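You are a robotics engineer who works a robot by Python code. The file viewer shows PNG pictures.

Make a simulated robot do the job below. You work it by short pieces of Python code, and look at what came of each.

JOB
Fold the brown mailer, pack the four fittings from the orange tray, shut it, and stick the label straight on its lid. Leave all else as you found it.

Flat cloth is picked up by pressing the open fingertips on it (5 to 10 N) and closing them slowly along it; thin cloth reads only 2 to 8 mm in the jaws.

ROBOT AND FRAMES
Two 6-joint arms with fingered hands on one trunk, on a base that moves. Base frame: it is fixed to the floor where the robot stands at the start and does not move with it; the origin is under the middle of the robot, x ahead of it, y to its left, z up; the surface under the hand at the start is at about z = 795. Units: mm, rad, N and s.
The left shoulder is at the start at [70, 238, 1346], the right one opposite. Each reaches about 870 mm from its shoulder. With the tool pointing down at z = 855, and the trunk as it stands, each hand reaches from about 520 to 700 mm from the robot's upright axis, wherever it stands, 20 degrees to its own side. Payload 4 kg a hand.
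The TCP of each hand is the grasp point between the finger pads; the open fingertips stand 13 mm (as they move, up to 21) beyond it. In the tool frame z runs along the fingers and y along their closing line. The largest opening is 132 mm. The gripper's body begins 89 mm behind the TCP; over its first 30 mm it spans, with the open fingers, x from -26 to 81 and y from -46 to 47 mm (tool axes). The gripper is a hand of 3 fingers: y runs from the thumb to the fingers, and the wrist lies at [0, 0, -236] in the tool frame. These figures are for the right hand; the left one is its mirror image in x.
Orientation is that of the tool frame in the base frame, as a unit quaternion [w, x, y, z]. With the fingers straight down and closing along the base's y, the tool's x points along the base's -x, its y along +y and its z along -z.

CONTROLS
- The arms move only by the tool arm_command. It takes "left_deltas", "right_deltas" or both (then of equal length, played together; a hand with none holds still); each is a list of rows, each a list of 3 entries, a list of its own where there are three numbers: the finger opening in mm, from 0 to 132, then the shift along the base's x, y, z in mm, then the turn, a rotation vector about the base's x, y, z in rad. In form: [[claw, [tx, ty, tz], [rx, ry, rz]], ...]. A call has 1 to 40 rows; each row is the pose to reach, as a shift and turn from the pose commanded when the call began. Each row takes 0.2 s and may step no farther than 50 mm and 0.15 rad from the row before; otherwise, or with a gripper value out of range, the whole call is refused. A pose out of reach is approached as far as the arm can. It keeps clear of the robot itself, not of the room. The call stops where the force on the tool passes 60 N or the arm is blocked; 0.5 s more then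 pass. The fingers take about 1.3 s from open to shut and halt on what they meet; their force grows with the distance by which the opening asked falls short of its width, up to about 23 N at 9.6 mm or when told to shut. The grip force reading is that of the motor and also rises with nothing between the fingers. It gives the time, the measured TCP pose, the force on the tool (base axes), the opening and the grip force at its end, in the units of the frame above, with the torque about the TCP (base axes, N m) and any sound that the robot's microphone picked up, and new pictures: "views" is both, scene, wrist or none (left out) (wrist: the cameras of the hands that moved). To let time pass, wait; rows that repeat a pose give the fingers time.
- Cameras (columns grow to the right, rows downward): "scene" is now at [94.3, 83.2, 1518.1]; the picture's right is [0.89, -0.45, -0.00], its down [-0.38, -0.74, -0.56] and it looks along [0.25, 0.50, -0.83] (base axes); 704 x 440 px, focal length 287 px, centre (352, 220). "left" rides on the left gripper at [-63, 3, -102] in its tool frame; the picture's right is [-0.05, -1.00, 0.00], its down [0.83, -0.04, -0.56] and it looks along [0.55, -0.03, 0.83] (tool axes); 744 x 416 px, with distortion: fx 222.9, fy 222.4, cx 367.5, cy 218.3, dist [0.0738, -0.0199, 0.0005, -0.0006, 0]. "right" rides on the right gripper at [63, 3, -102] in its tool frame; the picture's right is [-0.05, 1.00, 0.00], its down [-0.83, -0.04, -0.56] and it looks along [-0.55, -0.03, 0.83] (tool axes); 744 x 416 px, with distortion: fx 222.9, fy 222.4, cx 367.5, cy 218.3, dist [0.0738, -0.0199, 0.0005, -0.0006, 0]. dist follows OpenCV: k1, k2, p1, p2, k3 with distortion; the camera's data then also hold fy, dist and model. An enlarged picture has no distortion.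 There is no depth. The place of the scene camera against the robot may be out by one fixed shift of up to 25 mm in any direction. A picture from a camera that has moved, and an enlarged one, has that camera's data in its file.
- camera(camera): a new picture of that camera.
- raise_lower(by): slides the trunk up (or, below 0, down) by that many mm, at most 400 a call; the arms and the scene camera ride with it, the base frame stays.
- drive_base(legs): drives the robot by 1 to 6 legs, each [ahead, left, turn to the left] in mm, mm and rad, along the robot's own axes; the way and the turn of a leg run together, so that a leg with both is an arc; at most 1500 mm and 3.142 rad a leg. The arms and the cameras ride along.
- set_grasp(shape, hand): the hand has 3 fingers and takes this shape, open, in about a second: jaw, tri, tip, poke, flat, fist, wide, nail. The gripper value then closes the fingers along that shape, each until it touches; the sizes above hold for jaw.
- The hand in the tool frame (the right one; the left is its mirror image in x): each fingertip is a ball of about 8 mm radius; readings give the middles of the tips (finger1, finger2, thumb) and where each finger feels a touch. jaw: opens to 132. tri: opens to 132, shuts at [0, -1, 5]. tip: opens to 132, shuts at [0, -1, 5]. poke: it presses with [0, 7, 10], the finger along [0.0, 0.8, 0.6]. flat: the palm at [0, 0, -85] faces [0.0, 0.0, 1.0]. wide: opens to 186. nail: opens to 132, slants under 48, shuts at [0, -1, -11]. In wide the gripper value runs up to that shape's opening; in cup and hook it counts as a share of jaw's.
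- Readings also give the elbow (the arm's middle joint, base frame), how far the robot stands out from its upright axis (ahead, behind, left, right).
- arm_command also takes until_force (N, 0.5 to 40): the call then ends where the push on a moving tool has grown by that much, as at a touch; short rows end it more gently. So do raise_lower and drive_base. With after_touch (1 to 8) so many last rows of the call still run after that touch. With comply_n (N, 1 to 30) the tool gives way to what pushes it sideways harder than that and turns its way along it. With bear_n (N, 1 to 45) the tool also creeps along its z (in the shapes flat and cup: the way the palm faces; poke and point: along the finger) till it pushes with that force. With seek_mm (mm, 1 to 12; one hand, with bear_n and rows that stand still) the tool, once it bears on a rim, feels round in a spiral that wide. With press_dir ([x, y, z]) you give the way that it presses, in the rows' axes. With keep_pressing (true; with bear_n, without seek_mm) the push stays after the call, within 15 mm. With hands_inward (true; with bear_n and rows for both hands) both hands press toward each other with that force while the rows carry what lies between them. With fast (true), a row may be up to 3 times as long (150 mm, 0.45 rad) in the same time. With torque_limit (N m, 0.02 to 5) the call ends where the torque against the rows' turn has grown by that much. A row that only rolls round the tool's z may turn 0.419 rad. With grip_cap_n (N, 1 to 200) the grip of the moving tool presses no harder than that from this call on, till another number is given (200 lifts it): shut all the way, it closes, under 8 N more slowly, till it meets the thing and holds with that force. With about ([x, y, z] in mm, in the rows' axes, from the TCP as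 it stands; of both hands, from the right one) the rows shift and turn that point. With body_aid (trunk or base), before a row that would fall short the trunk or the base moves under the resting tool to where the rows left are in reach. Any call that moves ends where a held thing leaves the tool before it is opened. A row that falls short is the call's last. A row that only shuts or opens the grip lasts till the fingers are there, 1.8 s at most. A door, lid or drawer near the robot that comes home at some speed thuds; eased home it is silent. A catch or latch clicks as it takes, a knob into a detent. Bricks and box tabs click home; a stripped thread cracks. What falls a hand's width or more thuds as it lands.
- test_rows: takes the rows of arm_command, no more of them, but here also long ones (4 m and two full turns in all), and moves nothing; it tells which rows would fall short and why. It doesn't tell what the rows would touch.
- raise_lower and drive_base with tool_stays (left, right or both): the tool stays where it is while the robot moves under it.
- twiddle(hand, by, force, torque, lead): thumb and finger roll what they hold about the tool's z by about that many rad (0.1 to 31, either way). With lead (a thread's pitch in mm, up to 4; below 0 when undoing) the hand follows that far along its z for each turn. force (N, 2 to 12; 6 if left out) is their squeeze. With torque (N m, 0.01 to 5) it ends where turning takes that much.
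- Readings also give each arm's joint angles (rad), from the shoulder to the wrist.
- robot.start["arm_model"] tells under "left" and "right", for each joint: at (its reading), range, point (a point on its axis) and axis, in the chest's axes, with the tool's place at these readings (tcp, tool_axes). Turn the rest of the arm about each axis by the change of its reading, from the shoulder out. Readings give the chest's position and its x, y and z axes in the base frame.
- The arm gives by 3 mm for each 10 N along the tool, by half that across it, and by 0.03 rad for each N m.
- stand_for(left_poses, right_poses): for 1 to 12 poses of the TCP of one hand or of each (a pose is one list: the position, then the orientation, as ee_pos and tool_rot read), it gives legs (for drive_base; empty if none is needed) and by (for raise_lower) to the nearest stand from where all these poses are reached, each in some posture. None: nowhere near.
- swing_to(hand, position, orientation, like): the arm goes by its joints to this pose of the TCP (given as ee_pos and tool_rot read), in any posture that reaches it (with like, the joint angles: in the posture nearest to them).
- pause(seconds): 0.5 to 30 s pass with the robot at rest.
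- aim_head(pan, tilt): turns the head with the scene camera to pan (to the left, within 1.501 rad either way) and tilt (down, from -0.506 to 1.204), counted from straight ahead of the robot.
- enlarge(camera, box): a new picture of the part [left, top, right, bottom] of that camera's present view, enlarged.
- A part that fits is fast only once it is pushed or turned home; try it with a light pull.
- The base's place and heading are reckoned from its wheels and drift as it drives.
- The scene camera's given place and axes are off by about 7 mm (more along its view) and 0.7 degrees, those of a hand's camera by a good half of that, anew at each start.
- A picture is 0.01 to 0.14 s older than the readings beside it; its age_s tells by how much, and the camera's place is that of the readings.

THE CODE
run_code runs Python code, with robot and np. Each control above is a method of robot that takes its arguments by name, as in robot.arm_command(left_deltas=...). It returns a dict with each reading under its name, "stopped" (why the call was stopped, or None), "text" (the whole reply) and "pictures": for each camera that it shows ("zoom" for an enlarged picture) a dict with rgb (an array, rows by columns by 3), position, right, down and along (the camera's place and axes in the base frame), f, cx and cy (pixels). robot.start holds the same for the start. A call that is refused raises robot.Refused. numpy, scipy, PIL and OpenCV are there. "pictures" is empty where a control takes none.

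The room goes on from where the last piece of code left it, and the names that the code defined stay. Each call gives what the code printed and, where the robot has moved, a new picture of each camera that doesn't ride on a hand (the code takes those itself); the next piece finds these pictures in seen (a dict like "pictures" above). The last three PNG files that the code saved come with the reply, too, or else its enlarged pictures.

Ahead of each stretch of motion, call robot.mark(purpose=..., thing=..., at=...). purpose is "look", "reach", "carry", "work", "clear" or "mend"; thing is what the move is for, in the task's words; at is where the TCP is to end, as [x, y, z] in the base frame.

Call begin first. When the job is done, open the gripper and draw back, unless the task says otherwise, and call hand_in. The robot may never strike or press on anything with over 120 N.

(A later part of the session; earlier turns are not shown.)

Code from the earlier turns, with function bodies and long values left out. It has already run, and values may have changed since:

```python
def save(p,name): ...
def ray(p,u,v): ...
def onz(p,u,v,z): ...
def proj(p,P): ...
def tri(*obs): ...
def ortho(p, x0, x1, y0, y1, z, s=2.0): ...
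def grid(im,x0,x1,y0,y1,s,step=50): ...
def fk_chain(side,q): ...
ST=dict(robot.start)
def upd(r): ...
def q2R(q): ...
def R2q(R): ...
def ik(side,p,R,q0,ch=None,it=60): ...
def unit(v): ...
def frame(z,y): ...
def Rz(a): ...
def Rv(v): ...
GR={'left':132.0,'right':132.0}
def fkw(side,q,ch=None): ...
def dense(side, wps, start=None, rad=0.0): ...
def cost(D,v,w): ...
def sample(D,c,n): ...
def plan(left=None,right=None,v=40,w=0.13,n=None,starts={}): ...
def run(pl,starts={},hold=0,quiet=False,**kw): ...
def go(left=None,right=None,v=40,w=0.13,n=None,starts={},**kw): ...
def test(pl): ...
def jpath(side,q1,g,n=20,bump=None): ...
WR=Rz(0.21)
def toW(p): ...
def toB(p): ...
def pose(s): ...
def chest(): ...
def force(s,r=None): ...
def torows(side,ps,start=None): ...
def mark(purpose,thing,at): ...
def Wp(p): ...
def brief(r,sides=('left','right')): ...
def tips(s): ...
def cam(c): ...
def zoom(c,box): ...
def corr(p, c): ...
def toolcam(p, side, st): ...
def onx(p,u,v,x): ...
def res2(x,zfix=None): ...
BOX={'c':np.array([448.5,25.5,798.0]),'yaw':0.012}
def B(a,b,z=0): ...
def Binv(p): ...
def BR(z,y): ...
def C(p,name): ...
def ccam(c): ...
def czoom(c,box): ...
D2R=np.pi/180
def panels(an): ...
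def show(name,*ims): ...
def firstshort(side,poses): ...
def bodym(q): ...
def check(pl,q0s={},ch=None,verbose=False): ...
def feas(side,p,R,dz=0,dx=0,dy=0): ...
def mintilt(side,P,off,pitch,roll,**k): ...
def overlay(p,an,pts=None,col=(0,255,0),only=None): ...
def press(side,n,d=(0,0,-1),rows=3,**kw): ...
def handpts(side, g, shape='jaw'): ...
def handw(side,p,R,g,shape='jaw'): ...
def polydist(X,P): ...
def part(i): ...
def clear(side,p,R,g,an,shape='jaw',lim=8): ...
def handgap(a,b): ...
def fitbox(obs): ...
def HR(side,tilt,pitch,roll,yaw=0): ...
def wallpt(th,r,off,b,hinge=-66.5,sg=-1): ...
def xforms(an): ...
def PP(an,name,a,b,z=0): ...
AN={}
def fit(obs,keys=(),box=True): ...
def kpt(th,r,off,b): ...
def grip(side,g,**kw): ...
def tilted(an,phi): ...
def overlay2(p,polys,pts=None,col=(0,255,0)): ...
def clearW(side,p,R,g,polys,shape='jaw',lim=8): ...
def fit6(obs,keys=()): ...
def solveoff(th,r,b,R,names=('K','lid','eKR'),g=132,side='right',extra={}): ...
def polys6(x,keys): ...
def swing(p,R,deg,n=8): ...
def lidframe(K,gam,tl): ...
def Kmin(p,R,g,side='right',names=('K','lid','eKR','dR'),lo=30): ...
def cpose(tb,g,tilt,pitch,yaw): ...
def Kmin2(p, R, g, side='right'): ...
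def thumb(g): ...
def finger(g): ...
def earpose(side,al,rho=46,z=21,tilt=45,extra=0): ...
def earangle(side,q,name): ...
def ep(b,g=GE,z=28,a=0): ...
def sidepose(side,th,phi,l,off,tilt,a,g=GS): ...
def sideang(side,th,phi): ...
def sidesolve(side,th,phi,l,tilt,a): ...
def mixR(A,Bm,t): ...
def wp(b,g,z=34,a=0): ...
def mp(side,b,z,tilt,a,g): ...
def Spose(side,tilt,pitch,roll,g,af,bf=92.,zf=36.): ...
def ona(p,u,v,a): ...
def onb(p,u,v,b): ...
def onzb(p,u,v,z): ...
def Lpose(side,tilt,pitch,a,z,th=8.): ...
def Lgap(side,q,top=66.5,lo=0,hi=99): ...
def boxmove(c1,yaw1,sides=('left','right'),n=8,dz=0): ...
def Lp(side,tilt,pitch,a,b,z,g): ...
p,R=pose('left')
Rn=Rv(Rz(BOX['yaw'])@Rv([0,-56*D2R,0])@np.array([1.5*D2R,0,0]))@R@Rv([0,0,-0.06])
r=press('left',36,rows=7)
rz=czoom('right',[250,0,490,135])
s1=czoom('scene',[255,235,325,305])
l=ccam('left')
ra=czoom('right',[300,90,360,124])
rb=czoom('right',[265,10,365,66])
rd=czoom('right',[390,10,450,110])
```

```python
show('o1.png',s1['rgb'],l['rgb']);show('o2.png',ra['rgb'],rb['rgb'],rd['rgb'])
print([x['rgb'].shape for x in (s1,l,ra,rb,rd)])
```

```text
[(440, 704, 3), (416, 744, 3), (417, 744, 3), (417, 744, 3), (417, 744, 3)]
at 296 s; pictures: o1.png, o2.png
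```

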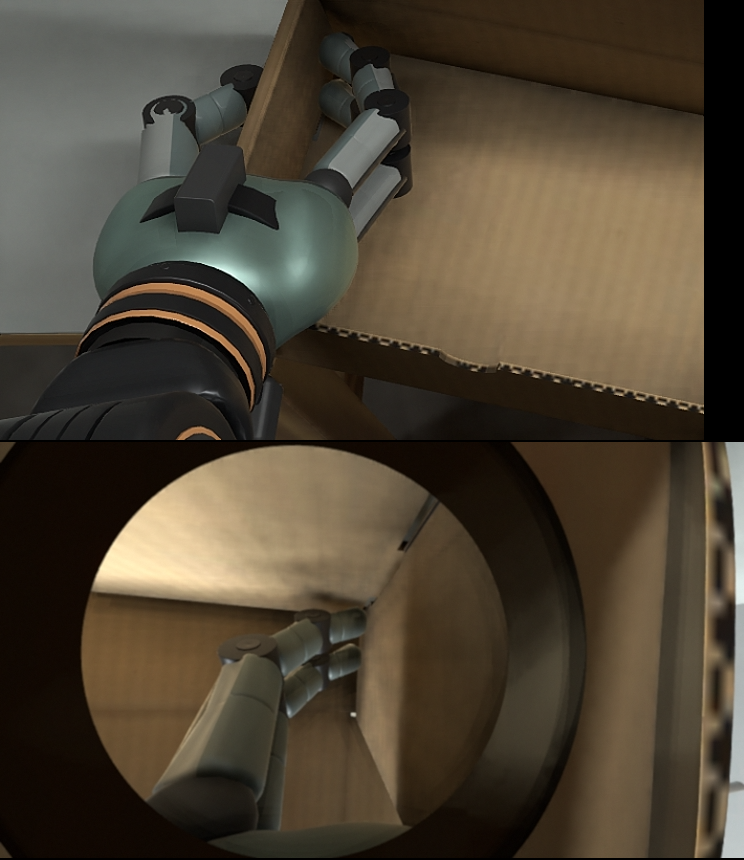

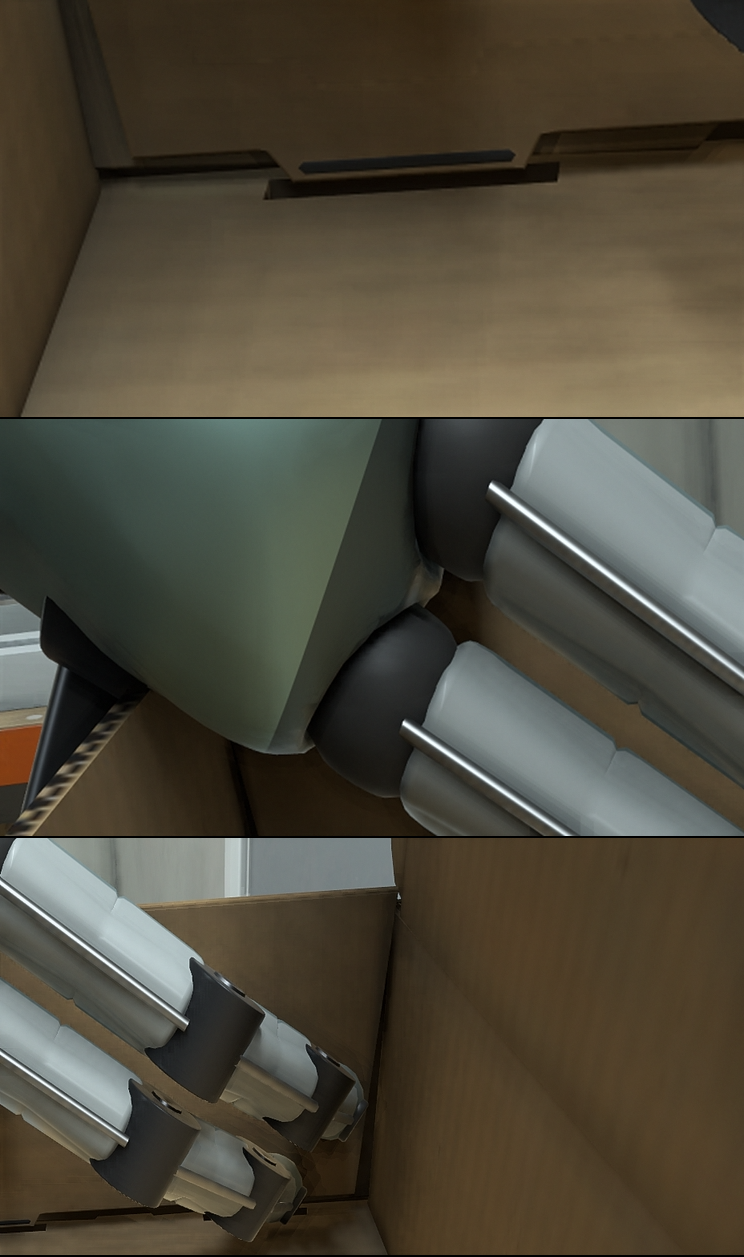

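```python
for nm,(u,v) in dict(slotnearL=(264,199),slotfarL=(269,181),slotnearR=(557,181),slotfarR=(558,163),corner=(102,180)).items(): print(nm,onzb(ra,u,v,1.5).round(1))
for nm,(u,v) in dict(tabL=(293,180),tabR=(527,167),botL=(132,158),botM=(270,150),ear=(100,167)).items(): print(nm,onb(ra,u,v,100).round(1),onb(ra,u,v,103).round(1))
print('top back',onb(rd,395,50,101).round(1),'bot back',onb(rd,357,358,100).round(1),'corner',onzb(rd,370,361,1.5).round(1))
re=czoom('right',[405,15,440,35]);rf=czoom('right',[405,85,440,105])
show('o1.png',re['rgb'],rf['rgb'])
print(Binv(l['position']),ST['left_joint angles'])
```

```text
slotnearL [-47.9 102.8   1.5]
slotfarL [-47.8 106.8   1.5]
slotnearR [-19.8 102.2   1.5]
slotfarR [-19.9 106.3   1.5]
corner [-64.4 109.8   1.5]
tabL [-44.3 100.    4.2] [-44.8 103.    3. ]
tabR [-22.3 100.    3.8] [-22.6 103.    2.6]
botL [-58.8 100.    7.1] [-59.5 103.    6. ]
botM [-45.9 100.    7. ] [-46.5 103.    5.8]
ear [-62.  100.    6.5] [-62.7 103.    5.4]
top back [ 64.7 101.   68.1] bot back [ 63.1 100.    5.5] corner [ 68.4 107.7   1.5]
[-76.47  84.43  27.49] [-0.592, -0.096, 0.0, 1.885, 0.182, -0.332, -1.874]
at 296 s; pictures: o1.png
```

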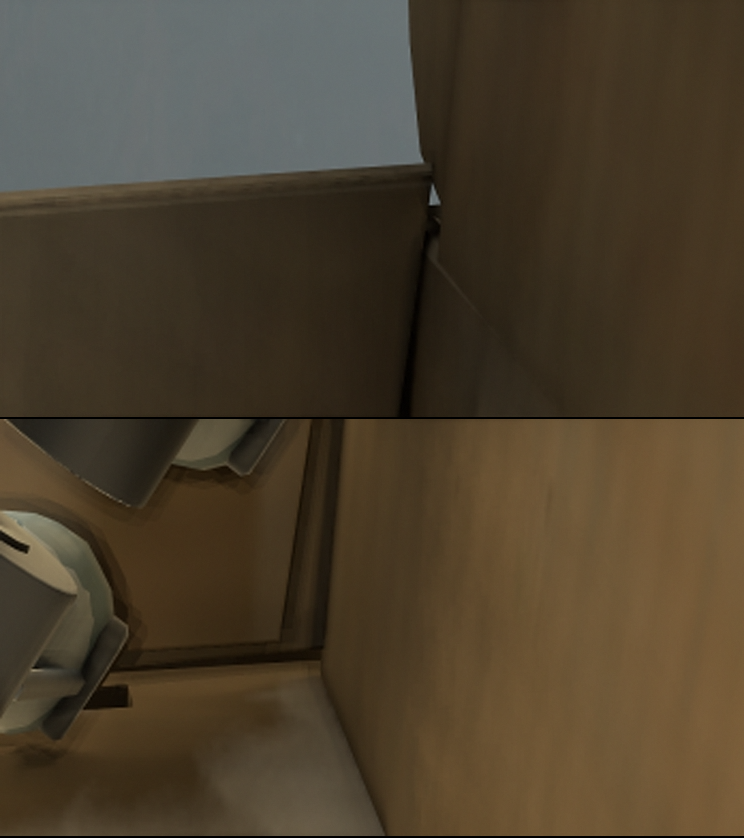

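```python
q0=np.array(ST['left_joint angles'])
cp,cR=chest()
for tilt in (-12,-8,-4,0):
  for pitch in (40,46,52,58):
    for roll in np.arange(125,181,.5):
        R=HR('left',tilt,pitch,roll);v=Rz(-BOX['yaw'])@R
        def d(g): return v@np.array([12,-(g+17),-.7])
        gs=np.linspace(0,130,261);g=gs[np.argmin([abs(d(x)[2]-41) for x in gs])]
        if abs(d(g)[1]-11.5)>0.2: continue
        af=47-d(g)[0];q=Spose('left',tilt,pitch,roll,g,af,92,37)
        X,r_=handw('left',*q);Xb=Binv(X);P=panels(AN)
        dd={n:polydist(Xb,P[n])-r_-1.2 for n in('iL','F','K','lid','dL','oL','sL')}
        link=dd['iL'][18:33].min()-dd['iL'][35]
        out=[]
        for dy in (0,-20):
            qq,e,mg,_=ik('left',q[0],q[1],q0+[0,0,0,0,0,0,-1],(cp+[0,dy,0],cR));out.append((round(e,1),round(bodym(qq),2),round(qq[6],2)))
        print(tilt,pitch,roll,'g',g,'af',round(af),'link',round(link,1),{k:round(dd[k].min(),1) for k in('F','lid','dL')},out,qq.round(2));break
print(bodym(ST['right_joint angles']))
```

```text
-12 40 157.5 g 43.0 af 3 link 3.4 {'F': np.float64(13.1), 'lid': np.float64(11.3), 'dL': np.float64(10.0)} [(np.float64(14.8), np.float64(-0.22), np.float64(-3.0)), (np.float64(0.0), np.float64(-0.1), np.float64(-2.99))] [-0.6  -0.26  0.    2.15 -0.21 -0.81 -2.99]
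-12 46 155.0 g 37.0 af 12 link 3.7 {'F': np.float64(13.2), 'lid': np.float64(11.2), 'dL': np.float64(9.9)} [(np.float64(2.8), np.float64(-0.19), np.float64(-3.0)), (np.float64(0.0), np.float64(-0.08), np.float64(-2.93))] [-0.63 -0.24  0.    2.12 -0.17 -0.65 -2.93]
-12 52 153.0 g 32.5 af 19 link 4.0 {'F': np.float64(10.6), 'lid': np.float64(11.0), 'dL': np.float64(9.8)} [(np.float64(0.0), np.float64(-0.15), np.float64(-2.97)), (np.float64(0.0), np.float64(-0.05), np.float64(-2.87))] [-0.66 -0.21  0.    2.07 -0.14 -0.48 -2.87]
-12 58 151.0 g 29.5 af 25 link 4.3 {'F': np.float64(6.0), 'lid': np.float64(11.0), 'dL': np.float64(9.7)} [(np.float64(0.0), np.float64(-0.12), np.float64(-2.94)), (np.float64(0.0), np.float64(-0.02), np.float64(-2.81))] [-0.68 -0.18  0.    2.01 -0.1  -0.31 -2.81]
-8 40 158.0 g 44.0 af 2 link 2.7 {'F': np.float64(11.9), 'lid': np.float64(11.3), 'dL': np.float64(10.0)} [(np.float64(16.3), np.float64(-0.13), np.float64(-3.0)), (np.float64(0.0), np.float64(-0.01), np.float64(-3.0))] [-0.59 -0.17  0.    2.16 -0.09 -0.86 -3.  ]
-8 46 155.5 g 37.5 af 11 link 3.0 {'F': np.float64(12.2), 'lid': np.float64(11.2), 'dL': np.float64(9.9)} [(np.float64(7.7), np.float64(-0.1), np.float64(-3.0)), (np.float64(0.0), np.float64(0.01), np.float64(-2.95))] [-0.63 -0.15  0.    2.13 -0.04 -0.69 -2.95]
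-8 52 153.5 g 33.0 af 18 link 3.3 {'F': np.float64(9.7), 'lid': np.float64(11.0), 'dL': np.float64(9.8)} [(np.float64(4.0), np.float64(-0.07), np.float64(-3.0)), (np.float64(0.0), np.float64(0.04), np.float64(-2.92))] [-0.66 -0.12  0.    2.08  0.01 -0.51 -2.92]
-8 58 151.5 g 30.0 af 24 link 3.6 {'F': np.float64(5.2), 'lid': np.float64(11.0), 'dL': np.float64(9.7)} [(np.float64(8.1), np.float64(-0.04), np.float64(-3.0)), (np.float64(0.0), np.float64(0.06), np.float64(-2.91))] [-0.68 -0.1   0.    2.03  0.08 -0.34 -2.91]
-4 40 158.5 g 45.0 af 0 link 2.0 {'F': np.float64(10.9), 'lid': np.float64(11.3), 'dL': np.float64(10.0)} [(np.float64(15.2), np.float64(-0.03), np.float64(-3.0)), (np.float64(0.0), np.float64(0.09), np.float64(-2.99))] [-0.59 -0.07  0.    2.17  0.04 -0.89 -2.99]
-4 46 156.0 g 38.5 af 9 link 2.3 {'F': np.float64(11.3), 'lid': np.float64(11.2), 'dL': np.float64(9.9)} [(np.float64(9.7), np.float64(-0.01), np.float64(-3.0)), (np.float64(0.0), np.float64(0.11), np.float64(-2.96))] [-0.63 -0.05  0.    2.14  0.08 -0.72 -2.96]
-4 58 152.0 g 30.5 af 23 link 2.9 {'F': np.float64(4.7), 'lid': np.float64(11.0), 'dL': np.float64(9.7)} [(np.float64(22.8), np.float64(0.04), np.float64(-3.0)), (np.float64(0.0), np.float64(0.14), np.float64(-3.0))] [-0.67 -0.02  0.    2.03  0.24 -0.36 -3.  ]
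0 40 159.0 g 46.0 af -1 link 1.2 {'F': np.float64(10.1), 'lid': np.float64(11.3), 'dL': np.float64(10.0)} [(np.float64(12.8), np.float64(0.07), np.float64(-3.0)), (np.float64(0.0), np.float64(0.19), np.float64(-2.98))] [-0.58  0.03  0.    2.17  0.16 -0.9  -2.98]
0 46 156.5 g 39.0 af 9 link 1.6 {'F': np.float64(10.7), 'lid': np.float64(11.2), 'dL': np.float64(9.9)} [(np.float64(10.7), np.float64(0.09), np.float64(-3.0)), (np.float64(0.0), np.float64(0.2), np.float64(-2.97))] [-0.62  0.04  0.    2.14  0.21 -0.73 -2.97]
0 52 154.5 g 34.5 af 16 link 1.4 {'F': np.float64(8.4), 'lid': np.float64(11.1), 'dL': np.float64(9.9)} [(np.float64(16.4), np.float64(0.11), np.float64(-3.0)), (np.float64(0.0), np.float64(0.21), np.float64(-2.99))] [-0.65  0.05  0.    2.09  0.28 -0.55 -2.99]
0 58 152.5 g 31.0 af 22 link 0.7 {'F': np.float64(4.3), 'lid': np.float64(11.0), 'dL': np.float64(9.8)} [(np.float64(35.3), np.float64(0.12), np.float64(-3.0)), (np.float64(14.8), np.float64(0.22), np.float64(-3.0))] [-0.67  0.06  0.    2.03  0.41 -0.38 -3.  ]
0.08700000000000001
at 296 s; pictures: none, as the robot has not moved
```

```python
cands=[]
for dz in (30,34):
 for tilt in (-6,-4,-2):
  for pitch in (42,48,54):
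    for roll in np.arange(120,181,.25):
        R=HR('left',tilt,pitch,roll);v=Rz(-BOX['yaw'])@R
        def d(g): return v@np.array([12,-(g+17),-.7])
        gs=np.linspace(0,130,521);g=gs[np.argmin([abs(d(x)[2]-dz) for x in gs])]
        if d(g)[1]>11.6: continue
        af=44-d(g)[0];q=Spose('left',tilt,pitch,roll,g,af,92,78-dz)
        X,r_=handw('left',*q);Xb=Binv(X);P=panels(AN)
        dd={n:polydist(Xb,P[n])-r_-1.2 for n in('iL','F','K','lid','dL','oL','sL')}
        link=dd['iL'][18:33].min()-dd['iL'][35]
        qq,e,mg,_=ik('left',q[0],q[1],q0+[0,0,0,0,0,0,-1],(cp,cR))
        print(dz,tilt,pitch,roll,'g',g,'af',round(af),'link',round(link,1),[float(round(dd[k].min(),1)) for k in('F','lid','dL')],'thlink',round(dd['sL'][36:52].min(),1),round(e,1),round(bodym(qq),2),qq.round(2));break
```

```text
30 -6 42 149.0 g 25.5 af 14 link 3.7 [21.5, 14.0, 12.9] thlink 7.6 0.0 -0.08 [-0.6  -0.24  0.    2.16 -0.05 -0.83 -2.93]
30 -6 48 146.0 g 21.5 af 20 link 4.1 [19.6, 13.9, 12.8] thlink 7.4 0.0 -0.05 [-0.64 -0.21  0.    2.13  0.02 -0.66 -2.89]
30 -6 54 143.25 g 18.5 af 25 link 4.5 [15.6, 13.8, 12.7] thlink 7.1 0.0 -0.02 [-0.67 -0.18  0.    2.09  0.1  -0.49 -2.87]
30 -4 42 149.25 g 26.0 af 13 link 3.3 [21.0, 14.0, 12.9] thlink 7.6 0.0 -0.03 [-0.59 -0.19  0.    2.17  0.01 -0.85 -2.92]
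30 -4 48 146.5 g 21.75 af 19 link 3.7 [19.1, 13.9, 12.8] thlink 7.4 0.0 -0.0 [-0.64 -0.16  0.    2.14  0.08 -0.68 -2.9 ]
30 -4 54 143.75 g 18.75 af 24 link 4.1 [15.2, 13.8, 12.7] thlink 7.1 0.0 0.02 [-0.67 -0.14  0.    2.09  0.17 -0.5  -2.9 ]
30 -2 42 149.75 g 26.5 af 12 link 2.9 [20.4, 14.0, 13.0] thlink 7.6 0.0 0.02 [-0.59 -0.14  0.    2.17  0.07 -0.87 -2.92]
30 -2 48 146.75 g 22.25 af 18 link 3.4 [18.7, 13.9, 12.9] thlink 7.5 0.0 0.05 [-0.63 -0.11  0.    2.14  0.14 -0.69 -2.9 ]
30 -2 54 144.0 g 19.25 af 24 link 3.7 [14.9, 13.8, 12.8] thlink 7.3 0.0 0.07 [-0.66 -0.09  0.    2.09  0.23 -0.52 -2.91]
34 -6 42 152.75 g 31.5 af 9 link 3.1 [16.8, 14.0, 13.0] thlink 7.5 0.0 -0.07 [-0.61 -0.23  0.    2.16 -0.05 -0.82 -2.99]
34 -6 48 150.0 g 27.0 af 16 link 3.5 [15.4, 13.9, 12.9] thlink 7.4 0.0 -0.05 [-0.64 -0.21  0.    2.13  0.02 -0.65 -2.96]
34 -6 54 147.5 g 23.5 af 22 link 3.9 [11.8, 13.8, 12.7] thlink 7.1 0.0 -0.02 [-0.67 -0.18  0.    2.08  0.11 -0.48 -2.95]
34 -4 42 153.0 g 32.0 af 9 link 2.8 [16.3, 14.1, 13.0] thlink 7.5 0.0 -0.03 [-0.6  -0.19  0.    2.17  0.01 -0.84 -2.99]
34 -4 48 150.25 g 27.25 af 15 link 3.2 [15.0, 13.9, 12.9] thlink 7.4 0.0 -0.0 [-0.64 -0.16  0.    2.13  0.08 -0.67 -2.96]
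34 -4 54 147.75 g 23.75 af 21 link 3.5 [11.4, 13.9, 12.8] thlink 7.1 0.0 0.02 [-0.67 -0.14  0.    2.08  0.17 -0.49 -2.97]
34 -2 42 153.25 g 32.5 af 8 link 2.4 [15.8, 14.1, 13.0] thlink 7.6 0.0 0.02 [-0.6  -0.14  0.    2.17  0.07 -0.86 -2.98]
34 -2 48 150.5 g 27.75 af 15 link 2.8 [14.5, 14.0, 12.9] thlink 7.5 0.0 0.05 [-0.64 -0.11  0.    2.13  0.14 -0.68 -2.96]
34 -2 54 148.0 g 24.0 af 21 link 3.2 [11.1, 13.9, 12.8] thlink 7.1 0.0 0.07 [-0.67 -0.09  0.    2.08  0.24 -0.51 -2.98]
at 296 s; pictures: none, as the robot has not moved
```

```python
r=press('left',2,rows=5)
print(Binv(tips('left')),Binv(pose('left')[0]),(Rz(-BOX['yaw'])@pose('left')[1]).round(2))
GSS=23.
path=[Spose('left',-1,56,90,GSS,40,81,16),Spose('left',0,54,92,GSS,32,80,32),Spose('left',0,52,98,GSS,26,82,44),Spose('left',-1,51,120,GSS,23,89.5,46.5),Spose('left',-2,50,135,GSS,21,90.5,48.5),Spose('left',-2,50,147,GSS,20,92,49)]
GR['left']=GSS
pl=plan(left=path,v=10,w=0.13);check(pl);test(pl)
for q in pl['left']: print(Binv(q[0]+q[1]@(finger(GSS)+[-12,0,0])).round(0),Binv(q[0]+q[1]@thumb(GSS)).round(0),{k:v for k,v in clear('left',*q,AN,lim=3).items() if k not in('eFL','eKL')})
```

```text
t 296.7 stopped: None
  left [406.1 154.2 819.6] F [ 2.5 -0.8  2.1] M [0.34 0.1  0.58] w 10.4 gf 12.3
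  right [325.8 -31.7 826.7] F [-1.8 -0.   3.4] M [-0.05 -0.02 -0.3 ] w 130.9 gf 11.7
  > left_mean force: [2.09, -0.71, 7.7]
  > left_touch: [[-11.0, 1.7, 3.9], [12.4, 3.3, 4.7], [-1.3, -6.7, 2.4]]
  > right_mean force: [-1.15, 0.68, 3.52]
  > right_touch: [[11.8, 65.6, -12.6], [-11.5, 66.9, -5.8], [0.6, -68.4, -8.1]]
[[ 42.08  94.95  10.16]
 [ 56.34  95.26  29.04]
 [ 46.27 118.77  19.15]] [ 45.27 103.52  21.6 ] [[ 0.56  0.1   0.82]
 [ 0.06 -0.99  0.08]
 [ 0.83  0.01 -0.56]]
left 11 rows; err 0.0 margins [0.5  0.28 0.37 2.5  1.37 0.07] body 0.04 jump 0.16 q_end [-0.65 -0.12  0.    2.14  0.16 -0.64 -2.93]
every row is in reach
left fingertips at the last pose, as now bent (base frame): [[351.0, 640.0, 855.0], [361.0, 620.0, 863.0], [368.0, 643.0, 873.0]]
[39. 81. 17.] [ 45. 121.  28.] {'F': (-1.6, 'cam'), 'oL': (-1.3, 'cam'), 'sL': (-3.7, 'body'), 'iL': (-3.7, 'body')}
[35. 80. 26.] [ 42. 120.  37.] {'F': (2.5, 'cam'), 'oL': (1.5, 'cam')}
[31. 80. 34.] [ 39. 120.  46.] {'oL': (2.5, 'thtip')}
[27. 82. 43.] [ 37. 120.  56.] {'oL': (2.7, 'thtip')}
[25. 84. 44.] [ 38. 120.  62.] {'oL': (2.6, 'thtip'), 'sL': (2.8, 'thtip')}
[24. 86. 45.] [ 39. 119.  66.] {'oL': (2.2, 'thtip'), 'sL': (2.2, 'thtip')}
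[23. 89. 46.] [ 41. 118.  70.] {'oL': (2.6, 'thtip'), 'sL': (2.6, 'thtip')}
[22. 90. 47.] [ 42. 115.  73.] {'oL': (2.4, 'thtip'), 'sL': (2.4, 'thtip'), 'iL': (2.6, 'f2tip')}
[21. 90. 48.] [ 43. 112.  77.] {'sL': (2.9, 'thtip'), 'iL': (2.1, 'f2tip')}
[21. 91. 49.] [ 44. 108.  79.] {'sL': (2.7, 'thtip'), 'iL': (1.3, 'f2tip')}
[20. 92. 49.] [ 45. 104.  80.] {'iL': (0.4, 'f2tip')}
at 297 s; pictures: scene
```

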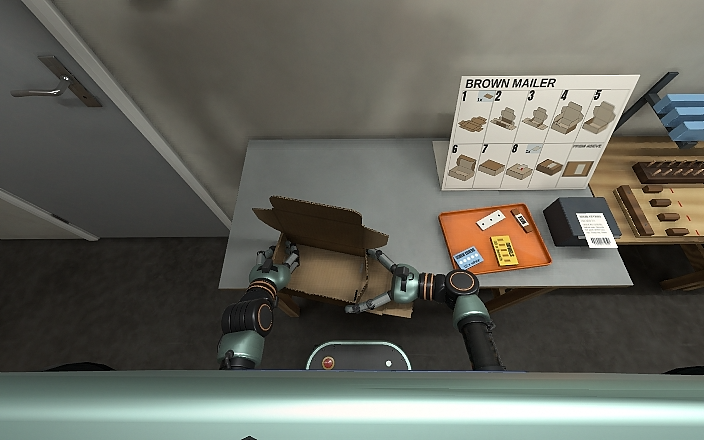

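```python
BOX['c'][:]=B(0,2.5,0)
path=[Spose('left',-1,56,90,GSS,40,81,16),Spose('left',0,54,92,GSS,32,80,32),Spose('left',0,52,98,GSS,26,82,44),Spose('left',-1,51,120,GSS,23,89.5,47),Spose('left',-2,50,135,GSS,21,90.5,49.5),Spose('left',-2,50,146.5,GSS,20,92,50)]
mark('mend','left side wall of the brown mailer',path[-1][0])
r=go(left=path,v=9,w=0.11)
s=ccam('scene');uv=proj(s,np.array([B(35,100,60)]))[0].astype(int)
s1=czoom('scene',[int(uv[0])-40,int(uv[1])-25,int(uv[0])+40,int(uv[1])+25]);rz=czoom('right',[250,0,490,135]);rb=czoom('right',[300,80,424,120])
show('o1.png',s1['rgb'],rz['rgb'],rb['rgb'])
print(Binv(tips('left')),ST['left_joint angles'])
```

```text
left 13 rows; err 0.0 margins [0.5  0.3  0.37 2.5  1.36 0.1 ] body 0.055 jump 0.16 q_end [-0.65 -0.11  0.    2.14  0.16 -0.64 -2.91]
t 299.8 stopped: None
  left [389.9 145.8 867.8] F [-1.4 -4.4 -0.1] M [-0.11  0.01  0.  ] w 22.2 gf 0.1
  right [326.4 -30.7 827.2] F [-0.5  2.9  2.9] M [ 0.01 -0.03  0.11] w 130.9 gf 11.9
  > left_touch: [[-16.8, 17.8, 11.4], -, -]
  > right_touch: [[11.4, 66.0, -12.0], [-11.3, 66.2, -4.5], [-0.7, -68.0, -7.2]]
[[ 19.48  89.48  49.56]
 [ 28.83  69.29  59.83]
 [ 45.47 101.43  80.54]] [-0.656, -0.108, 0.0, 2.155, 0.178, -0.667, -2.923]
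at 300 s; pictures: scene, o1.png
```

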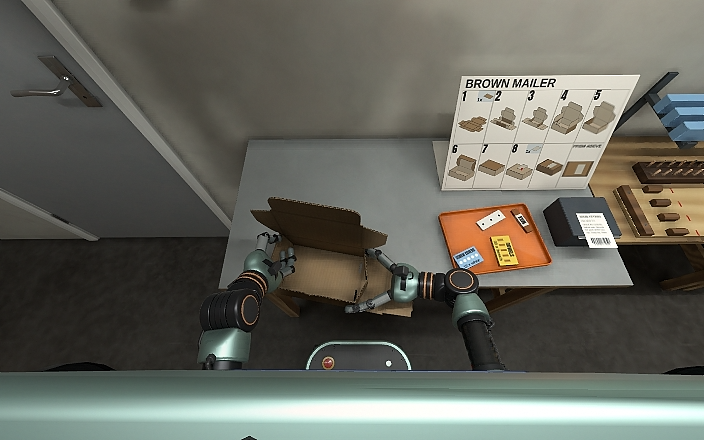

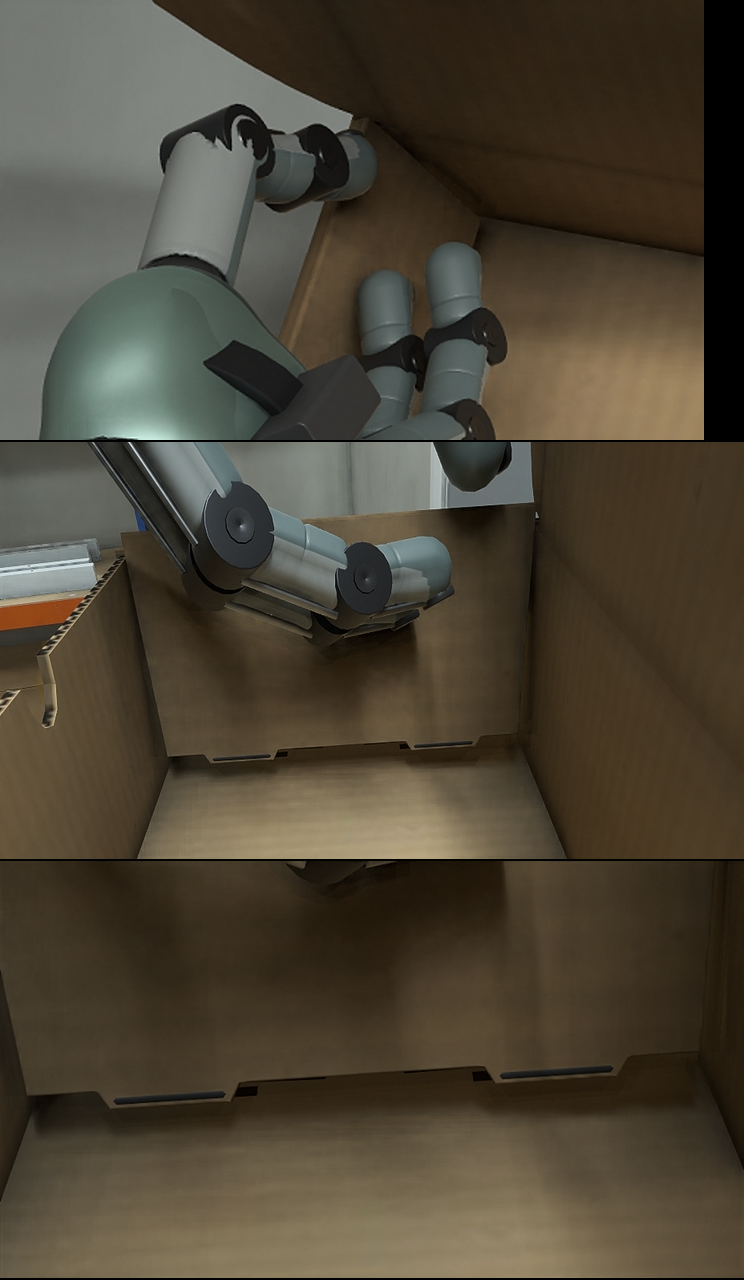

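```python
def nudge(side,d,n=2,hold=0,rot=None,**kw):
    p,R=pose(side);Rn=R if rot is None else Rv(Rz(BOX['yaw'])@np.array(rot,float))@R
    return go(**{side:[(p+Rz(BOX['yaw'])@np.array(d,float),Rn,GR[side])]},n=n,hold=hold,**kw)
def looktab():
    s1=czoom('scene',[int(uv[0])-40,int(uv[1])-25,int(uv[0])+40,int(uv[1])+25]);rz=czoom('right',[330,0,450,68]);rb=czoom('right',[300,80,424,120])
    show('o1.png',s1['rgb'],rz['rgb'],rb['rgb']);print(Binv(tips('left')),ST['left_fingertips'])
mark('work','left side wall of the brown mailer',pose('left')[0])
r=nudge('left',[0,4.5,-3],n=3)
looktab()
```

```text
left 3 rows; err 0.0 margins [0.51 0.31 0.37 2.68 1.34 0.1 ] body 0.067 jump 0.02 q_end [-0.64 -0.07  0.    2.13  0.18 -0.66 -2.89]
t 300.9 stopped: None
  left [390.3 148.4 865.9] F [ 0.  -5.1  0.3] M [-0.11  0.02  0.07] w 23.6 gf 0.0
  right [326.6 -30.2 827.2] F [0.9 5.3 2.5] M [-0.02 -0.05  0.09] w 130.9 gf 12.6
  > left_touch: [[-16.3, 16.9, 8.2], -, -]
  > right_touch: [[11.8, 66.4, -11.0], [-10.5, 65.8, -4.6], [0.4, -68.4, -7.6]]
[[ 18.68  91.81  47.61]
 [ 28.82  71.88  57.94]
 [ 45.43 104.03  78.65]] [[-12.3, 19.8, 4.0], [12.3, 18.8, 4.6], [0.2, -21.1, 4.3]]
at 301 s; pictures: scene, o1.png
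```

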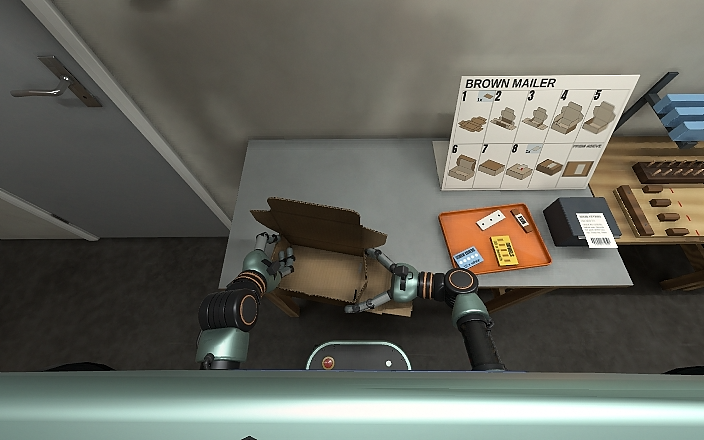

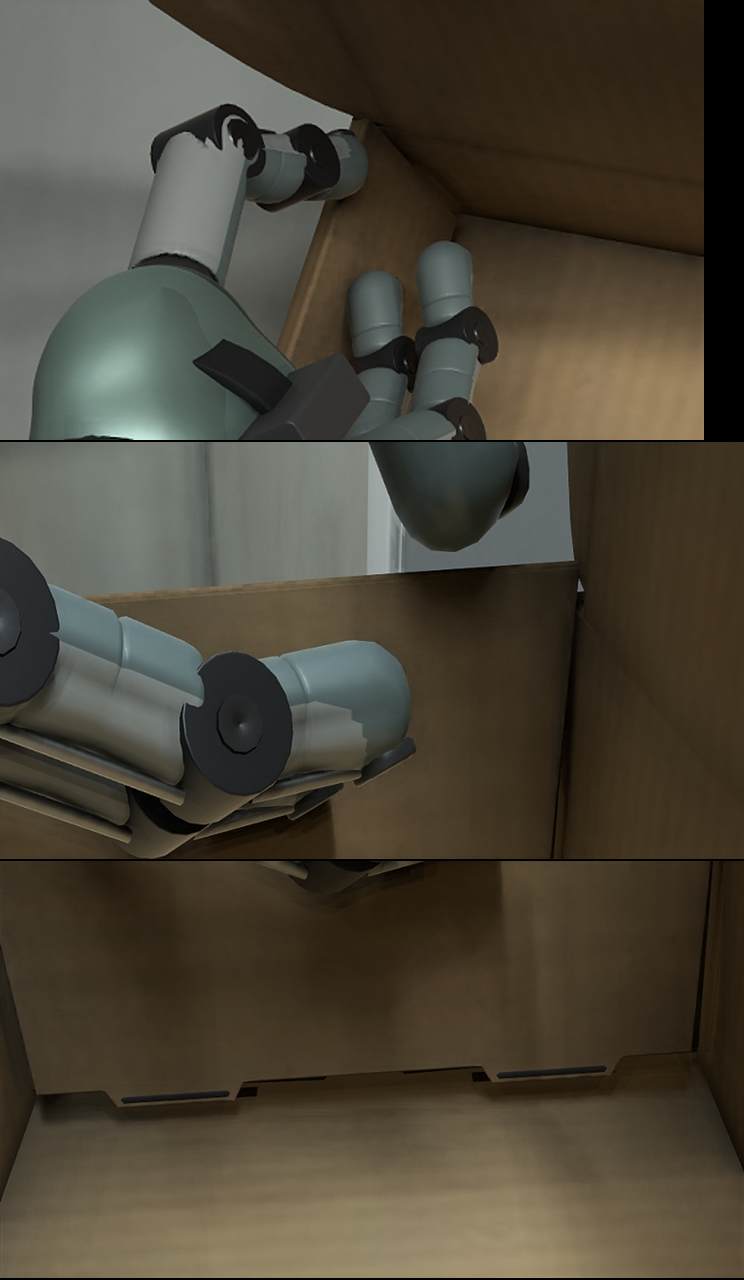

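```python
r=nudge('left',[0,3.5,-3],n=2)
looktab()
```

```text
left 2 rows; err 0.0 margins [0.51 0.33 0.38 2.67 1.35 0.11] body 0.086 jump 0.02 q_end [-0.64 -0.06  0.    2.13  0.19 -0.65 -2.88]
t 301.6 stopped: None
  left [389.1 154.4 865.4] F [ -1.5 -10.2   4.3] M [-0.18  0.05  0.13] w 23.2 gf 0.0
  right [328.  -29.  826.6] F [1.6 6.4 2.3] M [0.   0.01 0.11] w 130.9 gf 12.2
  > left_touch: [[-16.2, 16.7, 7.3], -, -]
  > right_touch: [[12.5, 66.2, -11.1], [-11.3, 65.8, -4.9], [-0.4, -68.7, -8.2]]
[[ 17.22  97.65  47.25]
 [ 26.64  77.56  57.41]
 [ 43.17 109.72  78.17]] [[-12.1, 19.2, 4.5], [12.3, 18.8, 4.6], [0.2, -21.1, 4.3]]
at 302 s; pictures: scene, o1.png
```

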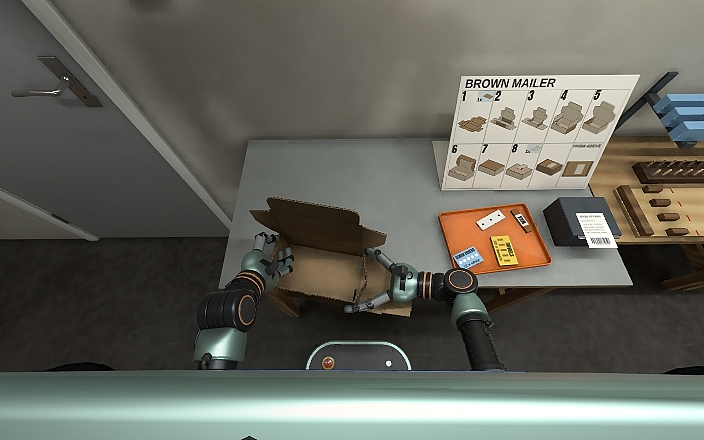

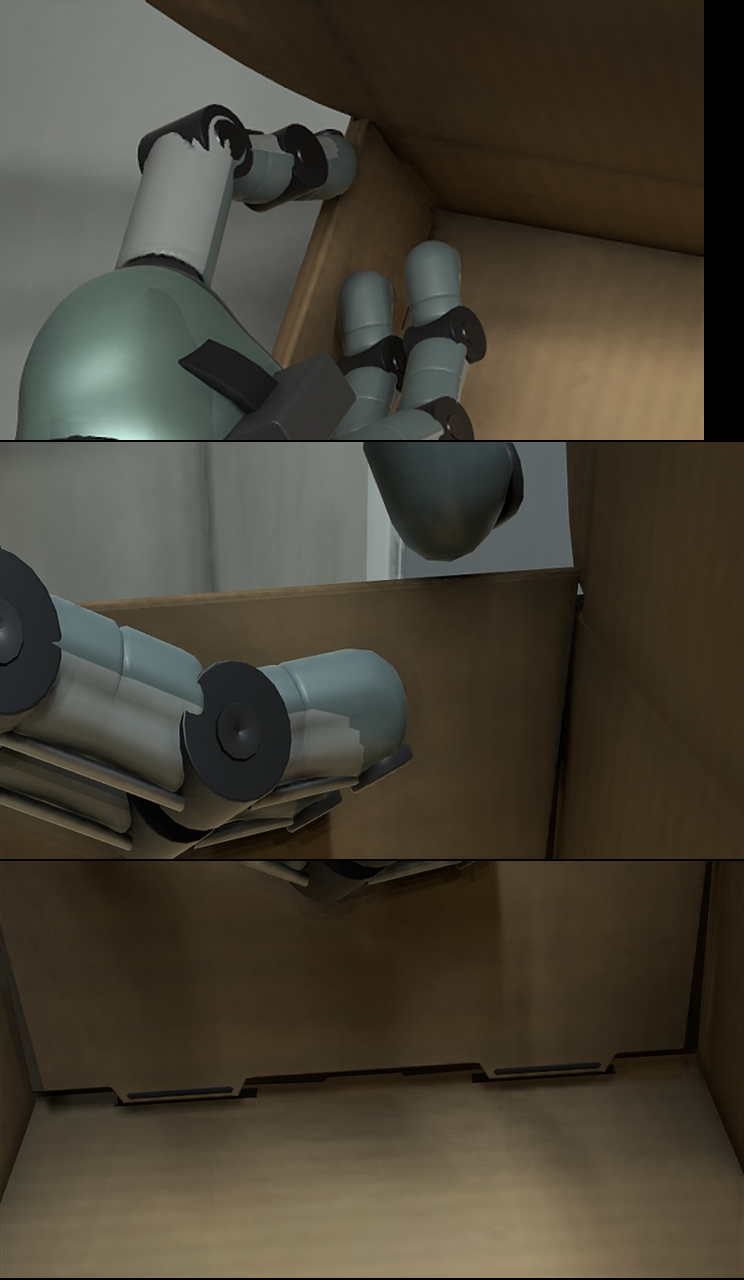

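```python
r=press('left',28,rows=6)
print([ (k,v) for k,v in r.items() if 'sound' in k or 'heard' in k])
looktab()
```

```text
t 303.3 stopped: None
  left [391.  153.8 854.2] F [-3.8 -9.3 23.8] M [-0.1  -0.1   0.21] w 27.0 gf 9.6
  right [325.9 -28.8 826.9] F [3.4 9.9 0. ] M [ 0.02 -0.01  0.04] w 130.9 gf 12.5
  > left_mean force: [-2.43, -10.76, 17.17]
  > left_touch: [[-16.8, 14.7, 5.8], -, [1.5, -19.2, 7.2]]
  > right_mean force: [0.68, 9.39, 0.29]
  > right_touch: [[12.3, 66.5, -11.4], [-11.2, 66.1, -5.7], [0.6, -68.2, -7.1]]
[]
[[ 19.92  98.53  37.46]
 [ 31.35  81.38  50.81]
 [ 46.06 111.14  69.27]] [[-12.2, 17.4, 3.7], [11.8, 12.2, 3.6], [0.0, -23.9, 4.0]]
at 303 s; pictures: scene, o1.png
```

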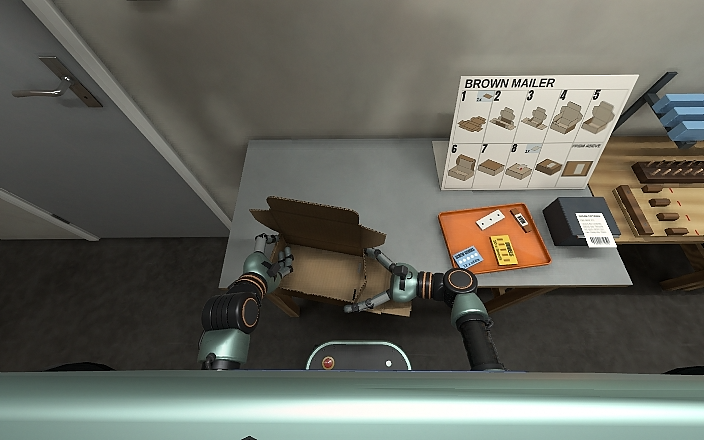

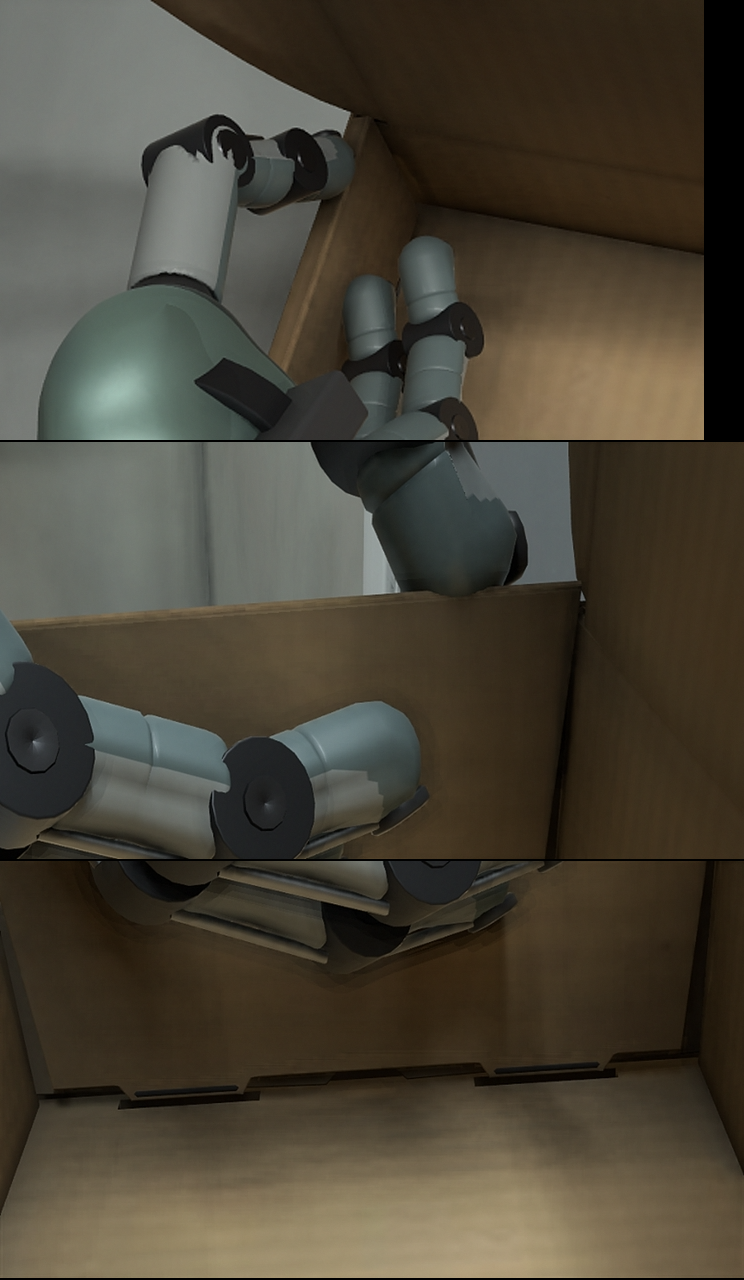

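```python
def pressmove(side,N,d,rot,about,n=3,hold=3,**kw):
    p,R=pose(side);Q=Rz(BOX['yaw']);rows=[]
    for f in list(np.linspace(0,1,n+1)[1:])+[1]*hold:
        rv=Q@np.array(rot,float)*f;t=about+Rv(rv)@(p-about)-p+Q@np.array(d,float)*f
        rows.append([GR[side],[float(x) for x in WR@t],[float(x) for x in WR@rv]])
    r=upd(robot.arm_command(**{side+'_deltas':rows},bear_n=N,press_dir=[0,0,-1],**kw));brief(r);print([ (k,v) for k,v in r.items() if 'sound' in k or 'heard' in k]);return r
ab=tips('left')[2]-[0,0,7]
r=pressmove('left',8,[0,-1.3,0],[-0.04,0,0],ab,n=3,hold=2)
looktab()
```

```text
t 304.5 stopped: None
  left [391.8 154.8 856.2] F [-0.7 -3.3  9.1] M [-0.08 -0.07  0.11] w 24.7 gf 4.6
  right [326.2 -28.9 826.5] F [1.1 6.9 0.1] M [ 0.   -0.03  0.06] w 130.9 gf 11.7
  > left_mean force: [0.14, -2.99, 8.8]
  > left_touch: [[-15.9, 16.3, 4.8], -, [0.5, -17.2, 7.6]]
  > right_mean force: [-0.19, 6.45, 0.84]
  > right_touch: [[11.2, 65.4, -10.9], [-11.2, 66.5, -4.7], [-0.1, -68.1, -7.2]]
[]
[[ 20.54  97.88  38.31]
 [ 31.61  80.67  51.99]
 [ 46.22 112.64  70.07]] [[-11.7, 18.7, 4.7], [12.5, 14.2, 4.3], [-0.3, -23.2, 4.0]]
at 305 s; pictures: scene, o1.png
```

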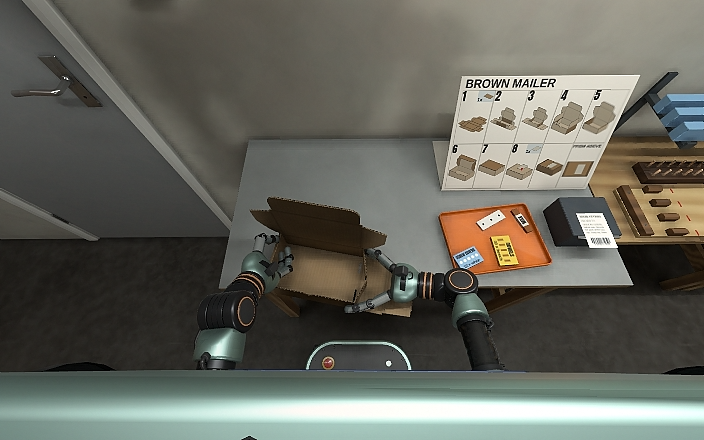

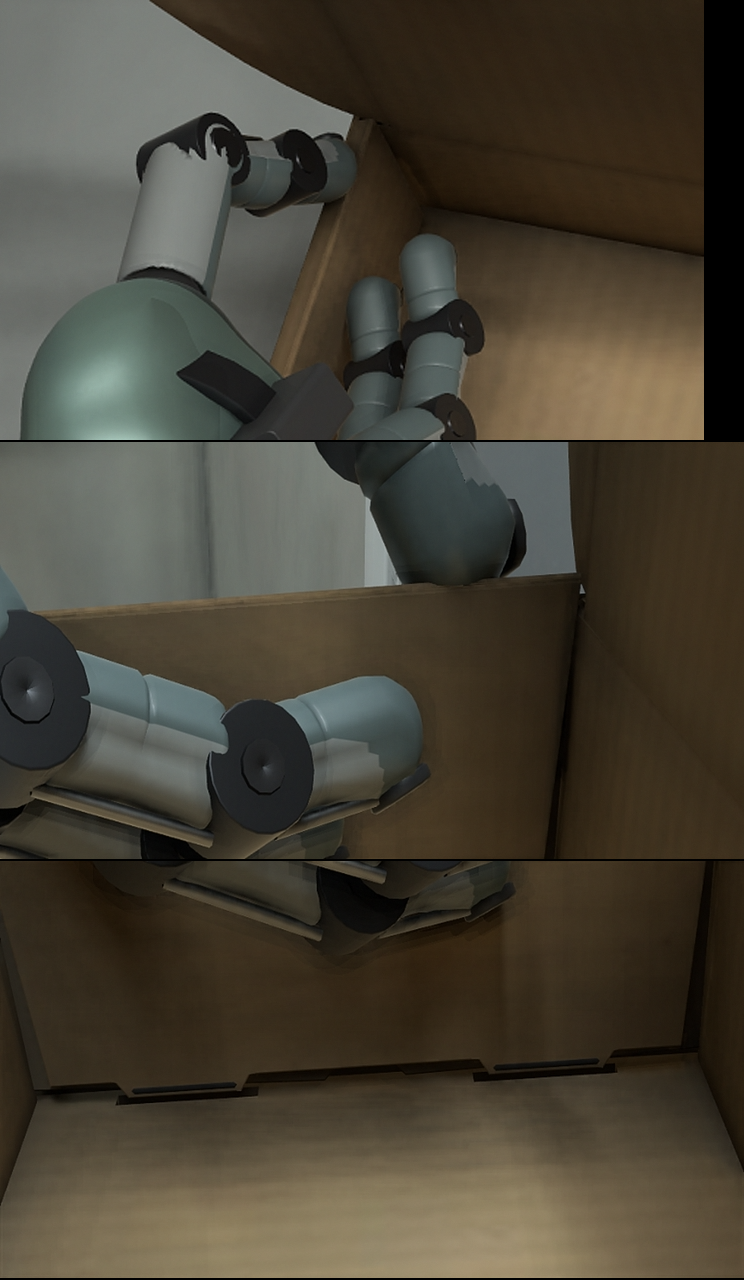

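```python
ra=czoom('right',[312,102,348,122]);rb=czoom('right',[373,98,409,118])
show('o1.png',ra['rgb'],rb['rgb'])
```

```text
at 305 s; pictures: o1.png
```

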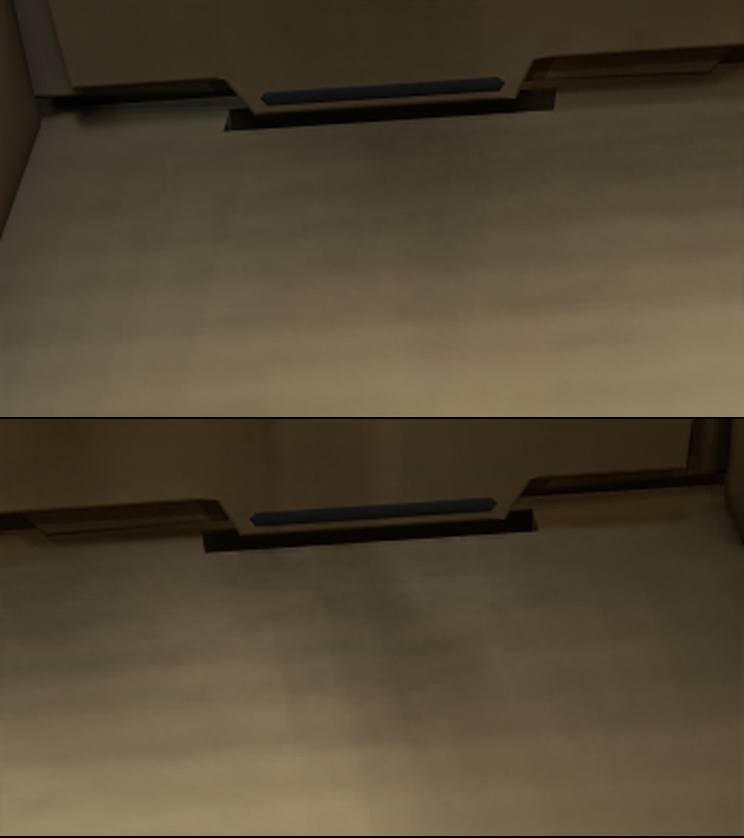

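```python
def tabsolve(ra,rb,nearF,nearK,farF,farK,tabF,tabK):
    N=[np.mean([onzb(p,*u,1.5) for u in us],0) for p,us in((ra,nearF),(rb,nearK))]
    Fa=[np.mean([onzb(p,*u,1.5) for u in us],0) for p,us in((ra,farF),(rb,farK))]
    print('near',np.round(N,1),'far',np.round(Fa,1),N[1][0]-N[0][0],Fa[1][0]-Fa[0][0])
    for z in (0,1.5,2.5,3.5,4.5):
        T=[np.mean([onzb(p,*u,z) for u in us],0) for p,us in((ra,tabF),(rb,tabK))]
        print(z,'b-near',round((T[0][1]+T[1][1]-N[0][1]-N[1][1])/2,1),'spacing',round(T[1][0]-T[0][0],2))
tabsolve(ra,rb,[(225,131),(555,109)],[(205,134),(537,113)],[(231,110),(556,89)],[(203,115),(533,91)],[(253,114),(518,99)],[(241,117),(505,101)])
```

```text
near [[-38.  103.    1.5]
 [ 32.2 103.    1.5]] far [[-38.1 107.1   1.5]
 [ 32.3 107.1   1.5]] 70.2182678136964 70.39423934730597
0 b-near 6.6 spacing 72.23
1.5 b-near 2.8 spacing 71.27
2.5 b-near 0.3 spacing 70.63
3.5 b-near -2.2 spacing 70.0
4.5 b-near -4.7 spacing 69.36
at 305 s; pictures: none, as the robot has not moved
```

```python
ab=tips('left')[2]-[0,0,7]
r=pressmove('left',42,[0,1.5,0],[0.045,0,0],ab,n=3,hold=5)
ra=czoom('right',[312,102,348,122]);rb=czoom('right',[373,98,409,118]);rz=czoom('right',[330,0,450,68])
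show('o1.png',ra['rgb'],rb['rgb'],rz['rgb']);print(Binv(tips('left')),ST['left_fingertips'])
```

```text
t 306.3 stopped: None
  left [392.3 152.6 850.8] F [-10.1 -11.1  41.6] M [-0.18 -0.38  0.39] w 27.8 gf 11.5
  right [324.3 -29.7 828. ] F [ 1.4 10.4 -0.4] M [0.04 0.   0.12] w 131.0 gf 11.5
  > left_mean force: [-6.61, -13.08, 38.9]
  > left_touch: [[-16.0, 14.3, 7.7], -, [0.0, -22.3, 7.3]]
  > right_mean force: [0.62, 10.52, -0.73]
  > right_touch: [[11.5, 64.6, -10.1], [-10.7, 65.9, -3.9], [-0.1, -69.0, -4.3]]
[]
[[ 22.37  97.94  34.93]
 [ 33.27  81.27  49.71]
 [ 48.55 112.06  68.83]] [[-11.8, 16.2, 3.5], [12.2, 10.1, 2.2], [0.1, -27.3, 3.7]]
at 306 s; pictures: scene, o1.png
```

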